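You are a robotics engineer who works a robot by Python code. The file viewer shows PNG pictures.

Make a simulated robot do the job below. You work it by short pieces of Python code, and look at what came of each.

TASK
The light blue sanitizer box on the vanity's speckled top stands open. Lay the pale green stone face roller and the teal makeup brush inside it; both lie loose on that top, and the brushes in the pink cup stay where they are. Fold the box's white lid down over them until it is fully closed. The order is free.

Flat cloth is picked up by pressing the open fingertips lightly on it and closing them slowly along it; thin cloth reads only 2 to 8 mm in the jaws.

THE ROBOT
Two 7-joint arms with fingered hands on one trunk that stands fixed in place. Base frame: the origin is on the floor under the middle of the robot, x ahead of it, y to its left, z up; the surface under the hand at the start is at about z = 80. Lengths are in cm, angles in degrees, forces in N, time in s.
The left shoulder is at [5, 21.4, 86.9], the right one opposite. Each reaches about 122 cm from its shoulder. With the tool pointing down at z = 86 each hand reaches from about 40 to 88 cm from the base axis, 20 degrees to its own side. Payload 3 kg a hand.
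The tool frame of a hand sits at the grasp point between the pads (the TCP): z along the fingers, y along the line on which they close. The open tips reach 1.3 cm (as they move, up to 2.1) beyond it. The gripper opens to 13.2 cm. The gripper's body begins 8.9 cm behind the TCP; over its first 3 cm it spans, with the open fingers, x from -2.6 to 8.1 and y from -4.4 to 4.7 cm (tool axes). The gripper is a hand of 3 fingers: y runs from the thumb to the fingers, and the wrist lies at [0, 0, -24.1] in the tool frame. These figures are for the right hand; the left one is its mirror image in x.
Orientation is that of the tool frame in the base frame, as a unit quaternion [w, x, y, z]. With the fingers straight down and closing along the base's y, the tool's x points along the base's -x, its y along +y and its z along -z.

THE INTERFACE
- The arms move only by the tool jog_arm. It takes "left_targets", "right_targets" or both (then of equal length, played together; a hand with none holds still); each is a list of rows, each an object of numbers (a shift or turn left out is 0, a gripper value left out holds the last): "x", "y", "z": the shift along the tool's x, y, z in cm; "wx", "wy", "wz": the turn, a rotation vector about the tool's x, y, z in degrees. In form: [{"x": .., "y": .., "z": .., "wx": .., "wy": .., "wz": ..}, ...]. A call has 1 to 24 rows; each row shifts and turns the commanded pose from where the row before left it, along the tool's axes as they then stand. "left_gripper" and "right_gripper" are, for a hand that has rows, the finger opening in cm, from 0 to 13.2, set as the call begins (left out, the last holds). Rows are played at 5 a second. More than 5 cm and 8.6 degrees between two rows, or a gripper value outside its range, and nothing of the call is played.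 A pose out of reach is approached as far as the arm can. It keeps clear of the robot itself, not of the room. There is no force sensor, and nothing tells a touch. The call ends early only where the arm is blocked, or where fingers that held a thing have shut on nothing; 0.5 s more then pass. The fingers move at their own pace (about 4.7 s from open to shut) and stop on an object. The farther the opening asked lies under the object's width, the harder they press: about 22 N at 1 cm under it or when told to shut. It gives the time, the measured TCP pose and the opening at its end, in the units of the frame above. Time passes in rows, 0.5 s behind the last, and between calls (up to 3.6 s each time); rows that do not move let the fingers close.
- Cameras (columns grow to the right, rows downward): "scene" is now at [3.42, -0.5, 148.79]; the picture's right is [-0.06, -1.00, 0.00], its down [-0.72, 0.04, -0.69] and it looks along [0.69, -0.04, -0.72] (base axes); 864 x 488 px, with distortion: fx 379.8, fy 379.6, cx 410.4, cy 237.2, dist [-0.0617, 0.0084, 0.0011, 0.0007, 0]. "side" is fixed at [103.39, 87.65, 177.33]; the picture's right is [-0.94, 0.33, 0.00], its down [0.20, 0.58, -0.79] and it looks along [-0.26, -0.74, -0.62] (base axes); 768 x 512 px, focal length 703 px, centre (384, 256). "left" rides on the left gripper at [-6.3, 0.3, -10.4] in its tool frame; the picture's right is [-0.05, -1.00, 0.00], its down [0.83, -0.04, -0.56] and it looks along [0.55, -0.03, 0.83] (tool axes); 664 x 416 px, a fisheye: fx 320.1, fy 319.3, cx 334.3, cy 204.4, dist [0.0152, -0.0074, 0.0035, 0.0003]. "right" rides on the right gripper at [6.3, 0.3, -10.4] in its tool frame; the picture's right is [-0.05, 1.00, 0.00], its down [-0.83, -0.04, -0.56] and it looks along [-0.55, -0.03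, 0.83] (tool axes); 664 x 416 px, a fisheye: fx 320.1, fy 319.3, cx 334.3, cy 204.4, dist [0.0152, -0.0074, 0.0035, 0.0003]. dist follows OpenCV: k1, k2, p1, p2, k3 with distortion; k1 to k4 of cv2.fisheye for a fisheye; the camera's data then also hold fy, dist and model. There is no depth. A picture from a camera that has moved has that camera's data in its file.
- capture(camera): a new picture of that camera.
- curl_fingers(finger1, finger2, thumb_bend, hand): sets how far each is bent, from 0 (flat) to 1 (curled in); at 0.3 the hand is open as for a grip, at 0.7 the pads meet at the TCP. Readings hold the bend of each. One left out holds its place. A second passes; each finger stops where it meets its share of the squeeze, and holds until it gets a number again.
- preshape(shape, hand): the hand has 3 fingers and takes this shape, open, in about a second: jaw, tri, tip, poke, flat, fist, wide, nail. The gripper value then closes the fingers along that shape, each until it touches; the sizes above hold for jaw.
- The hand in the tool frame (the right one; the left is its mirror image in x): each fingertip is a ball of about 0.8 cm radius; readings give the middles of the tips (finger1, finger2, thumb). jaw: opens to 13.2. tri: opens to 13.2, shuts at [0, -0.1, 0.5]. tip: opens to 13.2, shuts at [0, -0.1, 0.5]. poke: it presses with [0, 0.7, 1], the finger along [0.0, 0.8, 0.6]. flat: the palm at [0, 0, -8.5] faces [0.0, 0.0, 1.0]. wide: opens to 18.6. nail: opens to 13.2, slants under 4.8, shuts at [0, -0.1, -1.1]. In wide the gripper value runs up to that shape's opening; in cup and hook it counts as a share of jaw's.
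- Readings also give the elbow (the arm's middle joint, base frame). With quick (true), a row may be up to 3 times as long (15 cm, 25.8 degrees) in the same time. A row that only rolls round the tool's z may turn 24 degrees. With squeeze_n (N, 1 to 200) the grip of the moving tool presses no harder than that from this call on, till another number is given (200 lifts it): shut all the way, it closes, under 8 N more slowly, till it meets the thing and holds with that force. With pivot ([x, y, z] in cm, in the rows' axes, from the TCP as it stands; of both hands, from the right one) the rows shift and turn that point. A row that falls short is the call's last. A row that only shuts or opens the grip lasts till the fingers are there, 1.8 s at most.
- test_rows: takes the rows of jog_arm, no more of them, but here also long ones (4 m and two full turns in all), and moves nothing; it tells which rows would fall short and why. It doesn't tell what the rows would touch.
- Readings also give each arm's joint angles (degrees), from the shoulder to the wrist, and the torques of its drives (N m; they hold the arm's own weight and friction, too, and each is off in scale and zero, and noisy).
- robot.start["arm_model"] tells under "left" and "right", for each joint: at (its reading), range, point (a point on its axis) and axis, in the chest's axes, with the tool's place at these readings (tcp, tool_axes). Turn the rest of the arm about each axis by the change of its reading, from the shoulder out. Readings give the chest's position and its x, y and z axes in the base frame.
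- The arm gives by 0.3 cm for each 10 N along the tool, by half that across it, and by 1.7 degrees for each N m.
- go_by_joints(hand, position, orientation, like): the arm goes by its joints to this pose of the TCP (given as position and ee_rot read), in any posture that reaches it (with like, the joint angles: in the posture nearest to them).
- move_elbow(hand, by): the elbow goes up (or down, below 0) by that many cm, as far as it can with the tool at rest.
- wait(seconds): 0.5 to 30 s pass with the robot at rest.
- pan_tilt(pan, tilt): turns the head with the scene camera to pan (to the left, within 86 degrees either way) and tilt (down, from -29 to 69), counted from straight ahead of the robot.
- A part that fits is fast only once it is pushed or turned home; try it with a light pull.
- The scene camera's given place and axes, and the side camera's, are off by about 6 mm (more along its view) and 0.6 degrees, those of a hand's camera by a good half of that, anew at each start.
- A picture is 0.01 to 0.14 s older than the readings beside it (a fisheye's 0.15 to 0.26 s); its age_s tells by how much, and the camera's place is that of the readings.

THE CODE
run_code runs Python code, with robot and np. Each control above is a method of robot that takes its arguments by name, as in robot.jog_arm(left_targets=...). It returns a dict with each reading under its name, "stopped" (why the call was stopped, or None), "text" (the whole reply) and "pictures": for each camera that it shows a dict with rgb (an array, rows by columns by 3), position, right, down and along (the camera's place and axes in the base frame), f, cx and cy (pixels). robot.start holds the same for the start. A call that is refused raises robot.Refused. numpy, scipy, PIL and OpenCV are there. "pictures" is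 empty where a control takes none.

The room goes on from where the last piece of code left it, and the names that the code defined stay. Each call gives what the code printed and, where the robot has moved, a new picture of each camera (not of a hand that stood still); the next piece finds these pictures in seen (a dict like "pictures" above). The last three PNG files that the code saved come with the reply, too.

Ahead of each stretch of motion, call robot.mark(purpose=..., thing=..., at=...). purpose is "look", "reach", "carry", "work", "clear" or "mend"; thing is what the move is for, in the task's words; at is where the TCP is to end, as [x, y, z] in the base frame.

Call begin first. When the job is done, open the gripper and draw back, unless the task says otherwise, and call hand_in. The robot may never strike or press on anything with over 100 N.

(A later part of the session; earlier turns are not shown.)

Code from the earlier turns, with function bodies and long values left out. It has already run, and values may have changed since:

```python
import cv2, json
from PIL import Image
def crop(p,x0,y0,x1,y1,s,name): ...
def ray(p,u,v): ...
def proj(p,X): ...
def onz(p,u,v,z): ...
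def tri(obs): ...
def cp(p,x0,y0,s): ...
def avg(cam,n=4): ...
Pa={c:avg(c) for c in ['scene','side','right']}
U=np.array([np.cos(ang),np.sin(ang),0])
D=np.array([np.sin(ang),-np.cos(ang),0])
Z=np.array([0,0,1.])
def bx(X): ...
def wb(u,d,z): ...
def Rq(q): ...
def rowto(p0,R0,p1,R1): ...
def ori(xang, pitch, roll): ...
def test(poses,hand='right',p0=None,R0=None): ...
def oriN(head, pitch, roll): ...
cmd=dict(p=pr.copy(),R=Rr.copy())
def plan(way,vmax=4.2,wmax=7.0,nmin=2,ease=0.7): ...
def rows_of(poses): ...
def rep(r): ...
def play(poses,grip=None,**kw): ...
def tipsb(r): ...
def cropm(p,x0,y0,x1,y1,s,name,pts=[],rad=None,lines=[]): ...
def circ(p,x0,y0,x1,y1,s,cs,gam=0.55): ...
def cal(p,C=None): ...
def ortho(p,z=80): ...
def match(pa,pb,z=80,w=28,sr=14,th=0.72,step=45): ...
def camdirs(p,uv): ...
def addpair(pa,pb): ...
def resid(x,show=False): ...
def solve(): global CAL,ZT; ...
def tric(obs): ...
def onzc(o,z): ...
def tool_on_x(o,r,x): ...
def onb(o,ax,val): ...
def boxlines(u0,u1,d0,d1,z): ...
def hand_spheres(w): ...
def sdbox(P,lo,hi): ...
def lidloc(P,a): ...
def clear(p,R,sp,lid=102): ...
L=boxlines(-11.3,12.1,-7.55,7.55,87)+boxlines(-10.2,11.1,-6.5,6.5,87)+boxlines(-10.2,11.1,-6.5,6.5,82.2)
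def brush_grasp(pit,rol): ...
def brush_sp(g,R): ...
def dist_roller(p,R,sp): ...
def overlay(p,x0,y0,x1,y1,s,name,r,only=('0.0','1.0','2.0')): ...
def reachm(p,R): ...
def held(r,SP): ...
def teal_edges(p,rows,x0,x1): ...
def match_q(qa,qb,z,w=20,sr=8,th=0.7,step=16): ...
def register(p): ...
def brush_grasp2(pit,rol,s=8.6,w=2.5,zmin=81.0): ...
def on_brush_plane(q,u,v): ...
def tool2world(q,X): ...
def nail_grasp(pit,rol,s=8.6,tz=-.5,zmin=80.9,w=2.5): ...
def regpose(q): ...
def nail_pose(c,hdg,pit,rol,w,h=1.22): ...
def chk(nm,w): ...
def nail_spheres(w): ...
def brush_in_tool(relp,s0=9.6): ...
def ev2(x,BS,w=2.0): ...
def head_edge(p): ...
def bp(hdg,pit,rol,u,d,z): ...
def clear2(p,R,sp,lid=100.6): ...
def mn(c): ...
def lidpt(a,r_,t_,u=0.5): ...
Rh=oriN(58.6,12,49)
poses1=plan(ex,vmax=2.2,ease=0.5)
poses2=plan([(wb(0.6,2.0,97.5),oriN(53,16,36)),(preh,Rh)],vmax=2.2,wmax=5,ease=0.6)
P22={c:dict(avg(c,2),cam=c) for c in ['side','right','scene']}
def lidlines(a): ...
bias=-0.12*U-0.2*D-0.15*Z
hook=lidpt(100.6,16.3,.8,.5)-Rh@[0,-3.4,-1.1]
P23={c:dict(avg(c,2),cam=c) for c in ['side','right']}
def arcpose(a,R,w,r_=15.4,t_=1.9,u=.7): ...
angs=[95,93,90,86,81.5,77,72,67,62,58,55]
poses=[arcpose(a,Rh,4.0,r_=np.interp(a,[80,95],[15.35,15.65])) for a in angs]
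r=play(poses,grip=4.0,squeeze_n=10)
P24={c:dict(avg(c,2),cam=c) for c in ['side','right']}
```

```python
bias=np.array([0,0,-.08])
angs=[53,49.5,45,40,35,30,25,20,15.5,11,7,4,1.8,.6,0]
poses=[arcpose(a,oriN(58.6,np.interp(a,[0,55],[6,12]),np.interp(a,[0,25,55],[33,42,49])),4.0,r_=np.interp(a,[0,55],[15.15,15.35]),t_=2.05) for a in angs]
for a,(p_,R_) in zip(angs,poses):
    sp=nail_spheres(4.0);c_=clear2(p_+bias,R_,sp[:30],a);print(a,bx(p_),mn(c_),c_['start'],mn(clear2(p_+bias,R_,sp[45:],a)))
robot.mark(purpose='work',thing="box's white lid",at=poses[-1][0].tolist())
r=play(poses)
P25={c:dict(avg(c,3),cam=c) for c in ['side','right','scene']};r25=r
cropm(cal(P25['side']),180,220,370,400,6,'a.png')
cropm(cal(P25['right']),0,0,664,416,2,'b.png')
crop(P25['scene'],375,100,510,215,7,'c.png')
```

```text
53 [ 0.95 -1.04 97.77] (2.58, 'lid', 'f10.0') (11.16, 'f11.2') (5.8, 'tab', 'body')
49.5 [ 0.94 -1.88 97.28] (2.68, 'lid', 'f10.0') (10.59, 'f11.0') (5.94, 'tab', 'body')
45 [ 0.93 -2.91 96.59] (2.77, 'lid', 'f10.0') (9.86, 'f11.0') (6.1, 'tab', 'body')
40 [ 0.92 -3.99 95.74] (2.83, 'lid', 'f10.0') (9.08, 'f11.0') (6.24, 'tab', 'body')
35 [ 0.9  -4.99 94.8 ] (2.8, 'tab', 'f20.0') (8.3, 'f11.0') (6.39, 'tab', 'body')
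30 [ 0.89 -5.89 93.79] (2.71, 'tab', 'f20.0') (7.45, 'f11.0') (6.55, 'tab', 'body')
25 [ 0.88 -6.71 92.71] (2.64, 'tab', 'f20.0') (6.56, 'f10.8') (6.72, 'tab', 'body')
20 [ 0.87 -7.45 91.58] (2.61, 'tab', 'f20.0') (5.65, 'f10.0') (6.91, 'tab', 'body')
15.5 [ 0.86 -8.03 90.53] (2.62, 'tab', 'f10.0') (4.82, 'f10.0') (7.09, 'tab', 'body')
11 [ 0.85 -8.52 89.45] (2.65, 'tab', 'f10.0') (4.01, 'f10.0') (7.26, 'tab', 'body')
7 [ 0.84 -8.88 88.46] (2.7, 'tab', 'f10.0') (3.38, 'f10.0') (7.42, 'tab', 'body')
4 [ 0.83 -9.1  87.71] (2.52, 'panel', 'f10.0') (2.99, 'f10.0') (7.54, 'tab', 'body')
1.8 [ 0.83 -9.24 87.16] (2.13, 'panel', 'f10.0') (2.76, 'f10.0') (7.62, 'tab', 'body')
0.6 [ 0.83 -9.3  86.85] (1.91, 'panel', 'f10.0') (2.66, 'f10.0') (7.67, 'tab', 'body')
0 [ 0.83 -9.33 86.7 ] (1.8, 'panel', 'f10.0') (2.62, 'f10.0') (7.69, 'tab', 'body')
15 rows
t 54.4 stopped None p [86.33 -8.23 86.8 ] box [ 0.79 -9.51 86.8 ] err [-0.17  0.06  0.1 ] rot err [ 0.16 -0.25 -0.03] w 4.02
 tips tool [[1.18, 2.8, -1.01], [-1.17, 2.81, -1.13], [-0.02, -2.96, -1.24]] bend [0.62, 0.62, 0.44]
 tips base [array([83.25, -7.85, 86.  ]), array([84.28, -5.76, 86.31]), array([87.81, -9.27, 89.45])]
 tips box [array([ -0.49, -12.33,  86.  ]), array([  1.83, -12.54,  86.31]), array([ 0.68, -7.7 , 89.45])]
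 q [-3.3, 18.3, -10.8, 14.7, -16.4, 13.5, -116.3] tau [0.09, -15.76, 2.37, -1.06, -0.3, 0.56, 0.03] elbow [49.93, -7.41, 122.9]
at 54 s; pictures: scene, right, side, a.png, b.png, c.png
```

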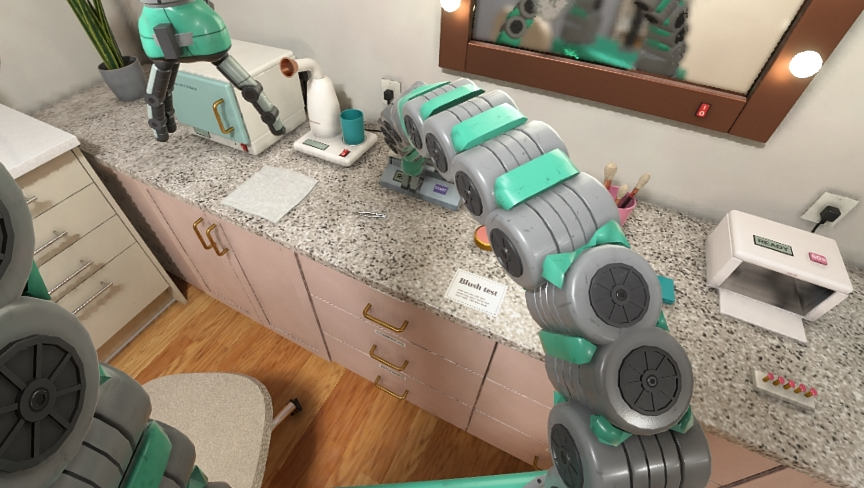

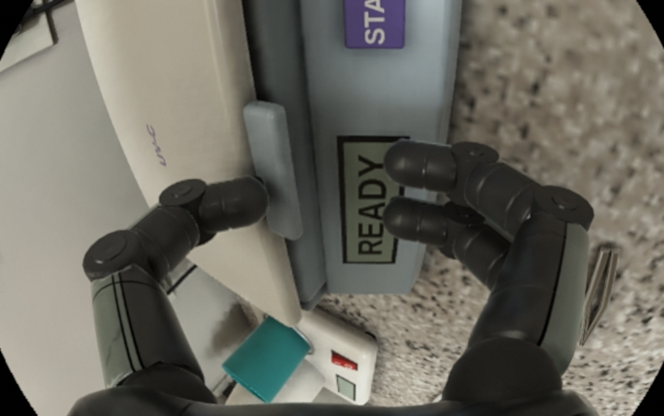

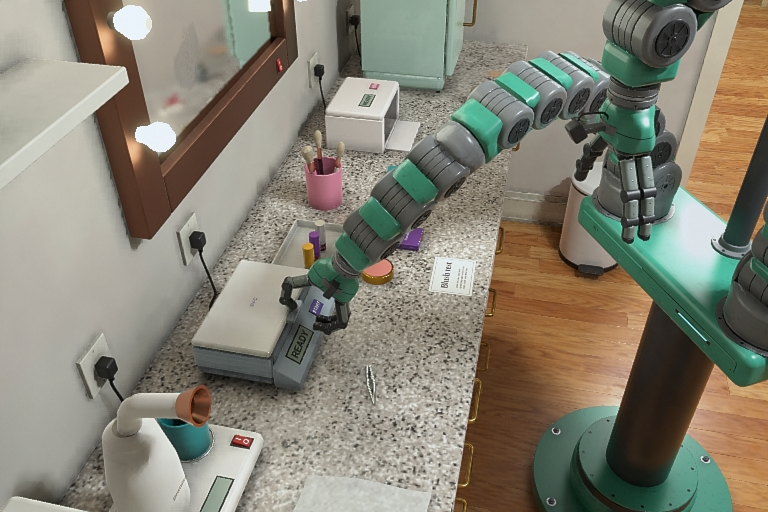

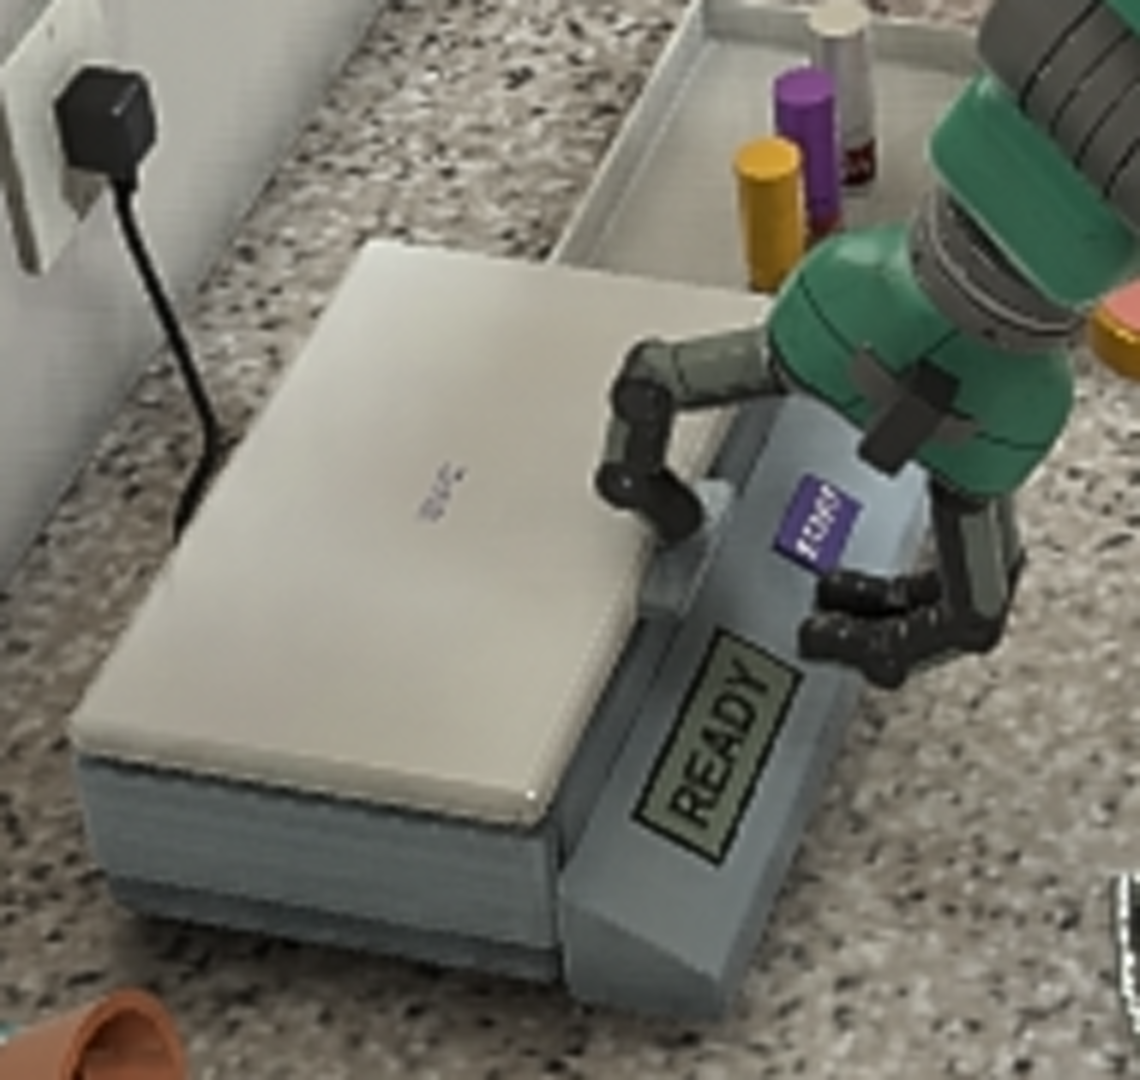

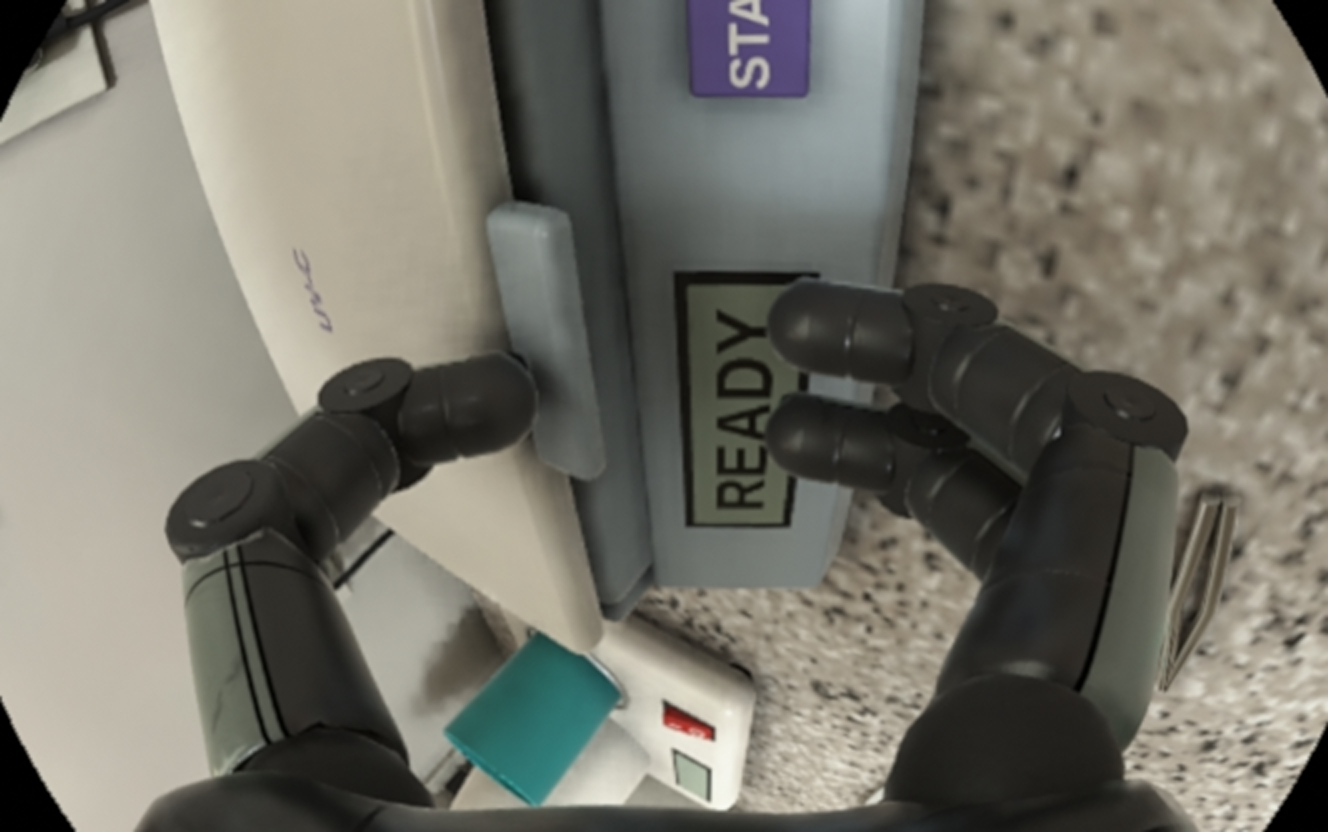

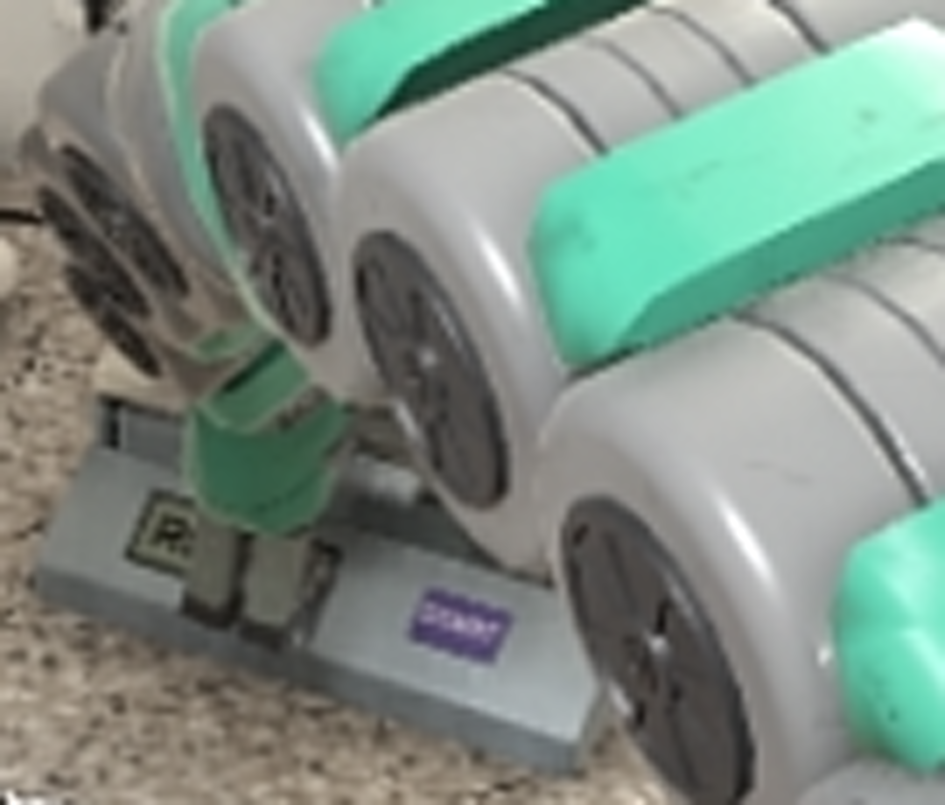

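```python
robot.mark(purpose='work',thing="box's white lid",at=(cmd['p']-0.35*Z).tolist())
r=play([(cmd['p']-0.35*Z+0.1*D,cmd['R'])])
P26={c:dict(avg(c,3),cam=c) for c in ['side','right']};r26=r
def lid_profile(p):
    q=cal(p);g_=p['rgb'].astype(np.float32).mean(2);out=[]
    zs=np.arange(86,89,.02)
    for d0 in (5.5,2,-2,-5.5):
        X=np.array([[wb(12.1,d,z) for z in zs] for d in np.linspace(d0-1,d0+1,15)])
        uv=proj(q,X.reshape(-1,3)).reshape(15,-1,2).astype(np.float32)
        pr_=cv2.remap(g_,uv[...,0],uv[...,1],cv2.INTER_CUBIC).mean(0);gr=np.convolve(np.gradient(pr_),np.ones(9)/9,'same')
        m=(zs>86.6)&(zs<87.9);out.append(round(float(zs[m][gr[m].argmax()]),2))
    return out
print('lid lower edge, hinge to front',lid_profile(P25['side']),lid_profile(P26['side']))
cropm(cal(P26['side']),180,220,370,400,6,'a.png')
```

```text
1 rows
t 54.8 stopped None p [86.29 -8.17 86.67] box [ 0.82 -9.57 86.67] err [-0.29  0.17  0.32] rot err [ 0.49 -0.35 -0.07] w 4.06
 tips tool [[1.18, 2.8, -1.01], [-1.17, 2.81, -1.13], [0.06, -2.91, -1.27]] bend [0.62, 0.62, 0.44]
 tips base [array([83.22, -7.8 , 85.85]), array([84.24, -5.7 , 86.16]), array([87.67, -9.24, 89.32])]
 tips box [array([ -0.46, -12.39,  85.85]), array([  1.86, -12.61,  86.16]), array([ 0.62, -7.84, 89.32])]
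 q [-3.2, 18.3, -10.9, 14.7, -16.5, 13.4, -116.0] tau [0.8, 1.85, 3.75, 12.28, 0.13, 3.84, 0.0] elbow [50.37, -7.53, 122.71]
lid lower edge, hinge to front [87.12, 87.12, 87.12, 87.12] [87.12, 87.12, 87.12, 87.12]
at 55 s; pictures: scene, side, a.png
```

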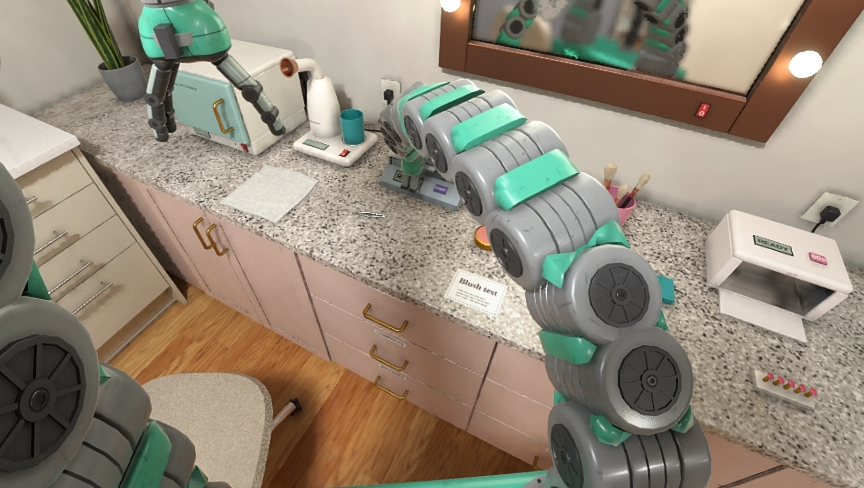

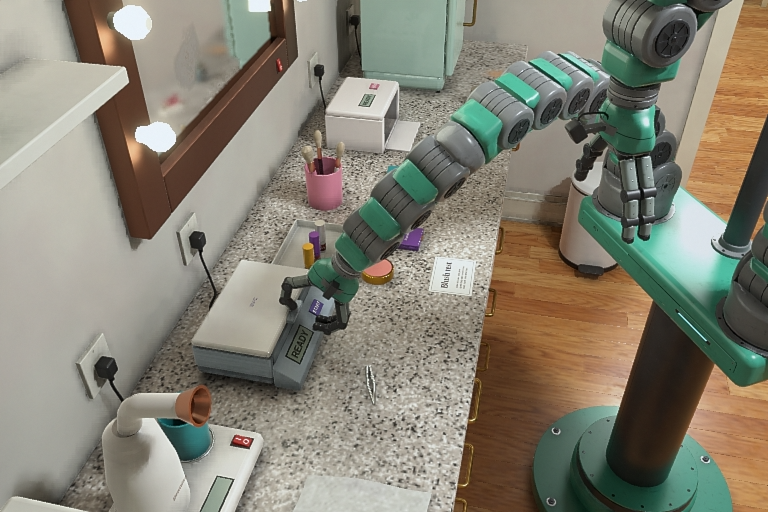

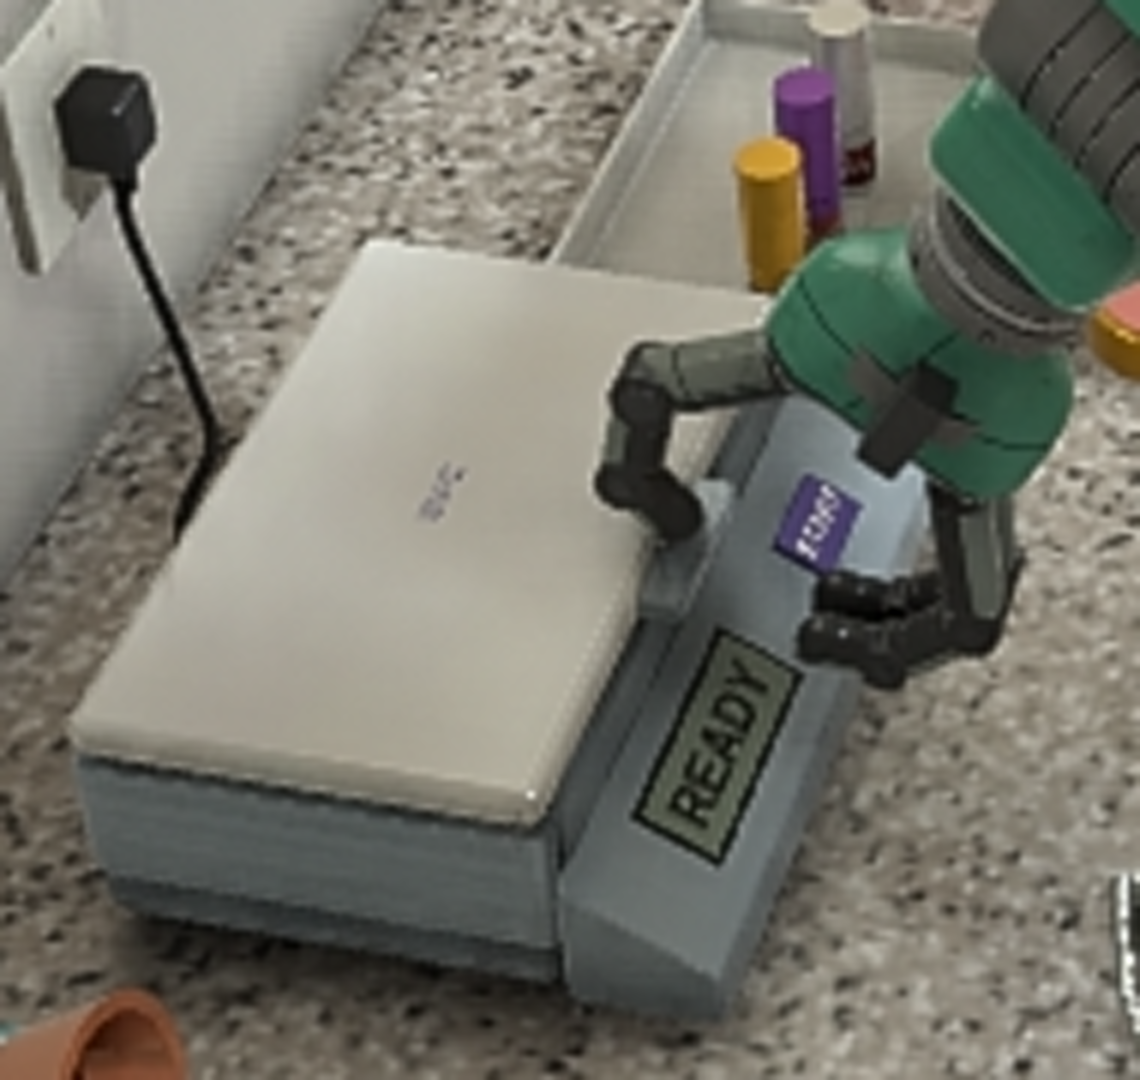

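```python
p0,R0=cmd['p'].copy(),cmd['R'].copy()
endp=np.array([68,-12,105.]);Re=oriN(50,4,15)
robot.mark(purpose='clear',thing="box's white lid",at=endp.tolist())
r=play([(p0+1.2*Z-.2*D,R0),(p0+3.2*Z-1.0*D,R0)])
if r is not None and r['stopped'] is None:
    r=play(plan([(endp,Re)],vmax=3.0,ease=0.6),grip=13.2,squeeze_n=200)
P27={c:dict(avg(c,3),cam=c) for c in ['side','right','scene']}
print('lid lower edge',lid_profile(P27['side']))
crop(P27['side'],140,120,500,512,3,'a.png')
dif=np.abs(cv2.GaussianBlur(P27['side']['rgb'].astype(np.float32),(0,0),1)-cv2.GaussianBlur(Pa['side']['rgb'].astype(np.float32),(0,0),1))
Image.fromarray(np.clip(dif*3,0,255).astype(np.uint8)).save('b.png')
```

```text
2 rows
t 55.7 stopped None p [85.56 -7.64 89.44] box [  0.89 -10.47  89.44] err [-0.17  0.18 -0.11] rot err [ 0.22 -0.34 -0.  ] w 4.0
 tips tool [[1.18, 2.8, -1.01], [-1.17, 2.81, -1.13], [0.01, -2.91, -1.24]] bend [0.62, 0.62, 0.45]
 tips base [array([82.48, -7.27, 88.64]), array([83.51, -5.17, 88.95]), array([86.98, -8.68, 92.06])]
 tips box [array([ -0.39, -13.29,  88.64]), array([  1.93, -13.51,  88.95]), array([ 0.75, -8.71, 92.06])]
 q [-4.6, 17.4, -10.2, 14.9, -15.1, 14.2, -117.8] tau [-0.46, -24.0, 2.34, -6.15, -0.42, -0.6, -0.03] elbow [48.97, -7.02, 124.65]
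10 rows
t 58.0 stopped None p [ 67.85 -12.26 104.79] box [-12.28 -23.18 104.79] err [-0.15 -0.26 -0.21] rot err [ 0.01 -0.19  0.01] w 13.21
 tips tool [[1.22, 7.38, 0.51], [-1.24, 7.36, 0.53], [0.02, -7.49, 0.41]] bend [0.3, 0.3, 0.3]
 tips base [array([ 61.75,  -8.68, 102.3 ]), array([ 63.31,  -6.79, 102.46]), array([ 73.48, -16.97, 106.33])]
 tips box [array([-12.4 , -30.25, 102.3 ]), array([ -9.97, -29.91, 102.46]), array([-13.36, -15.92, 106.33])]
 q [-11.8, 9.0, -1.1, 18.0, -7.9, 22.9, -125.4] tau [-0.28, -18.46, 0.12, -5.35, -0.18, -0.58, 0.01] elbow [37.31, -13.49, 140.29]
lid lower edge [87.12, 87.12, 87.12, 87.12]
at 58 s; pictures: scene, right, side, a.png, b.png
```

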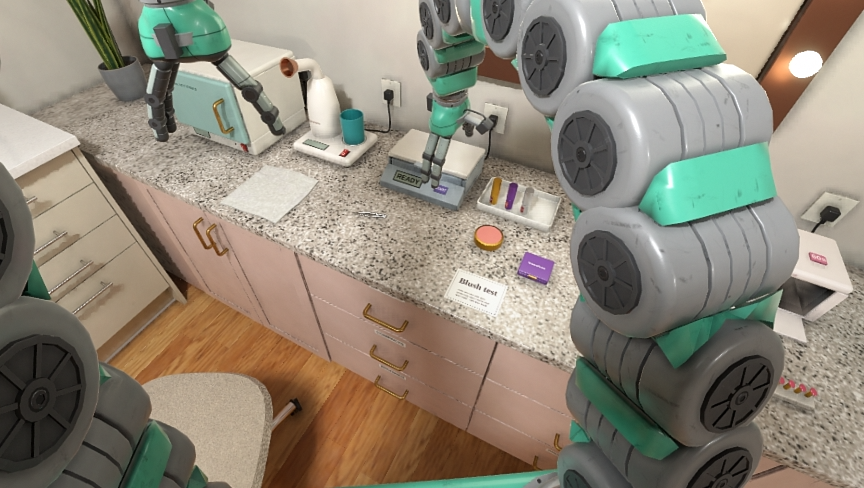

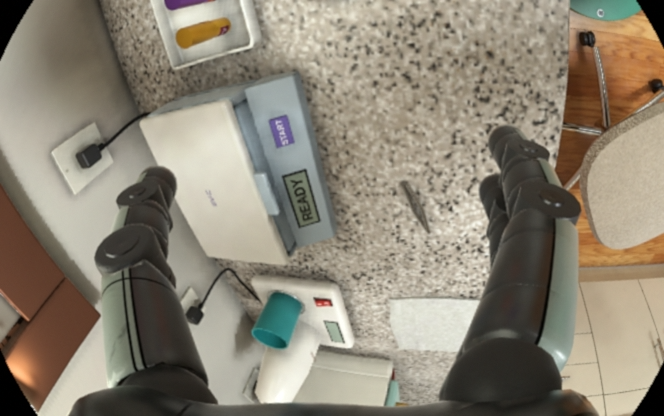

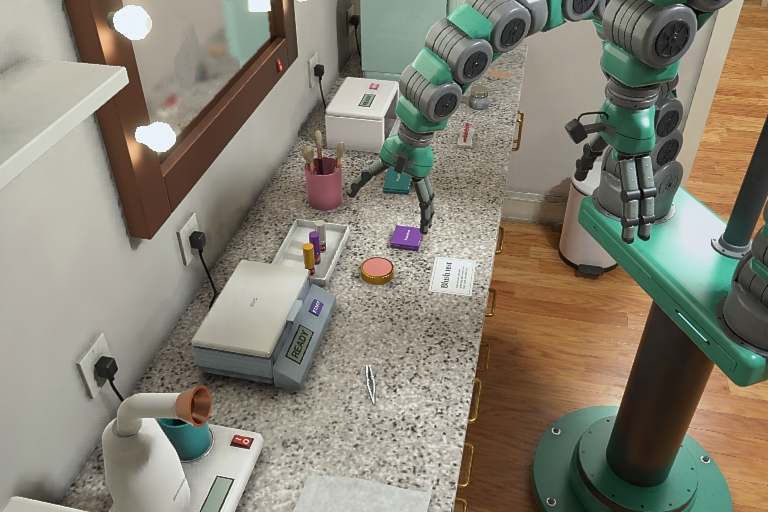

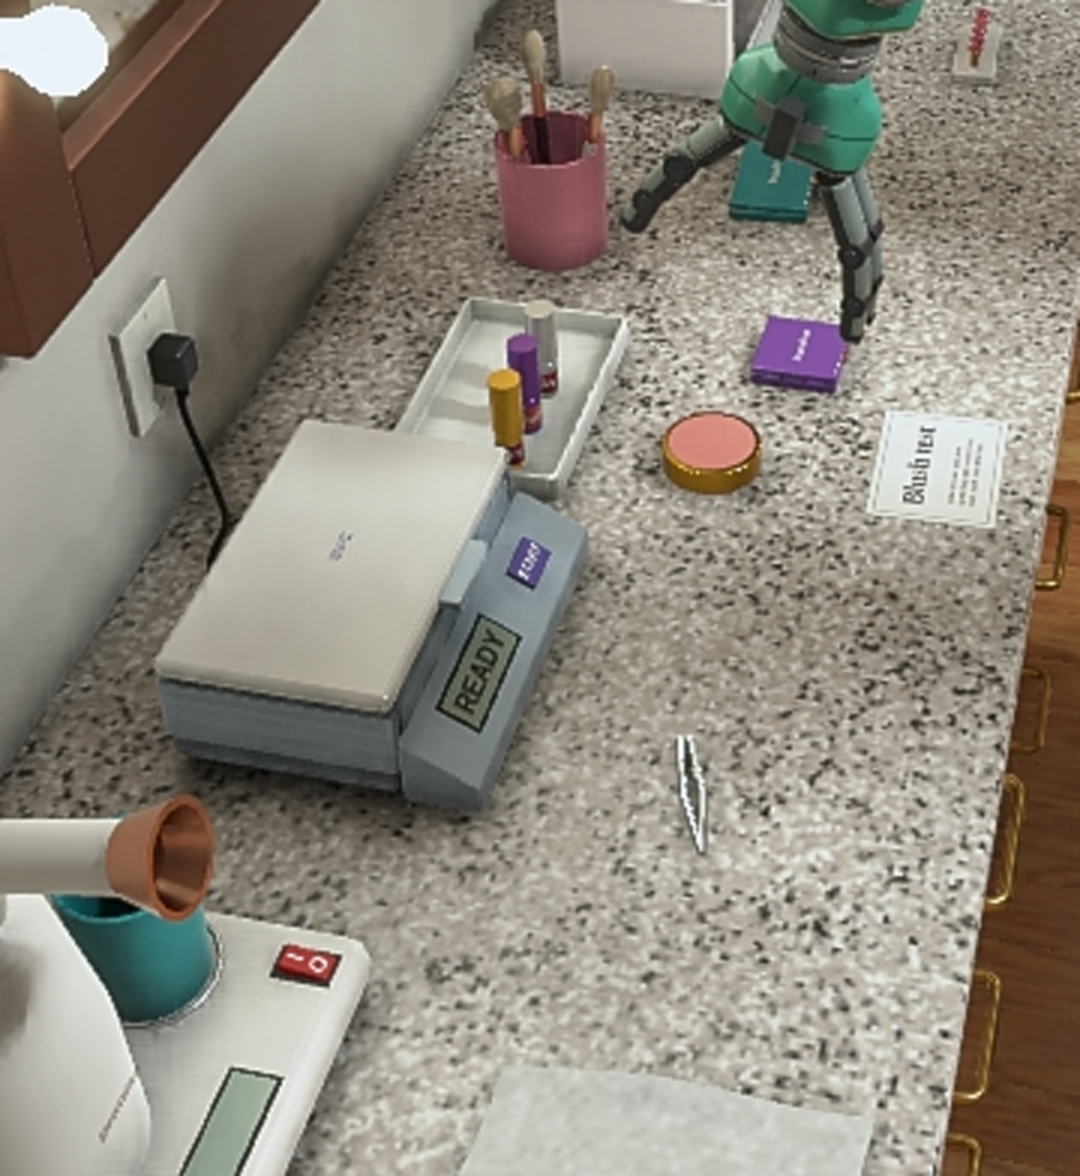

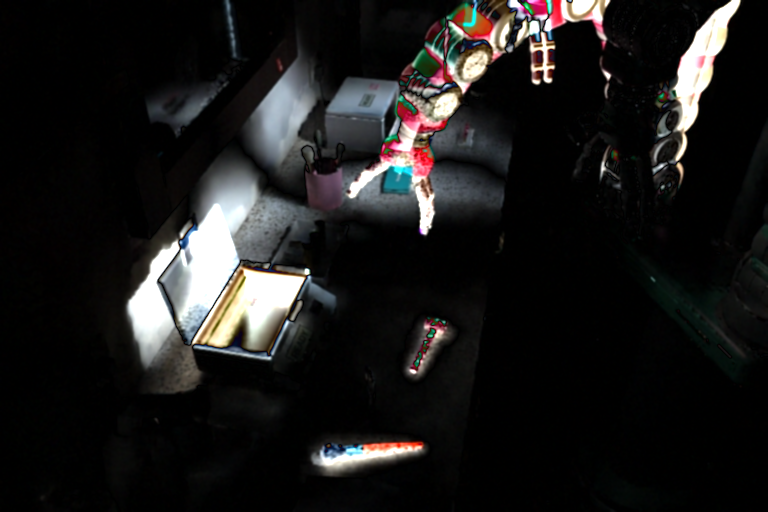

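Request:
hand_in()

```text
Handed in.
```

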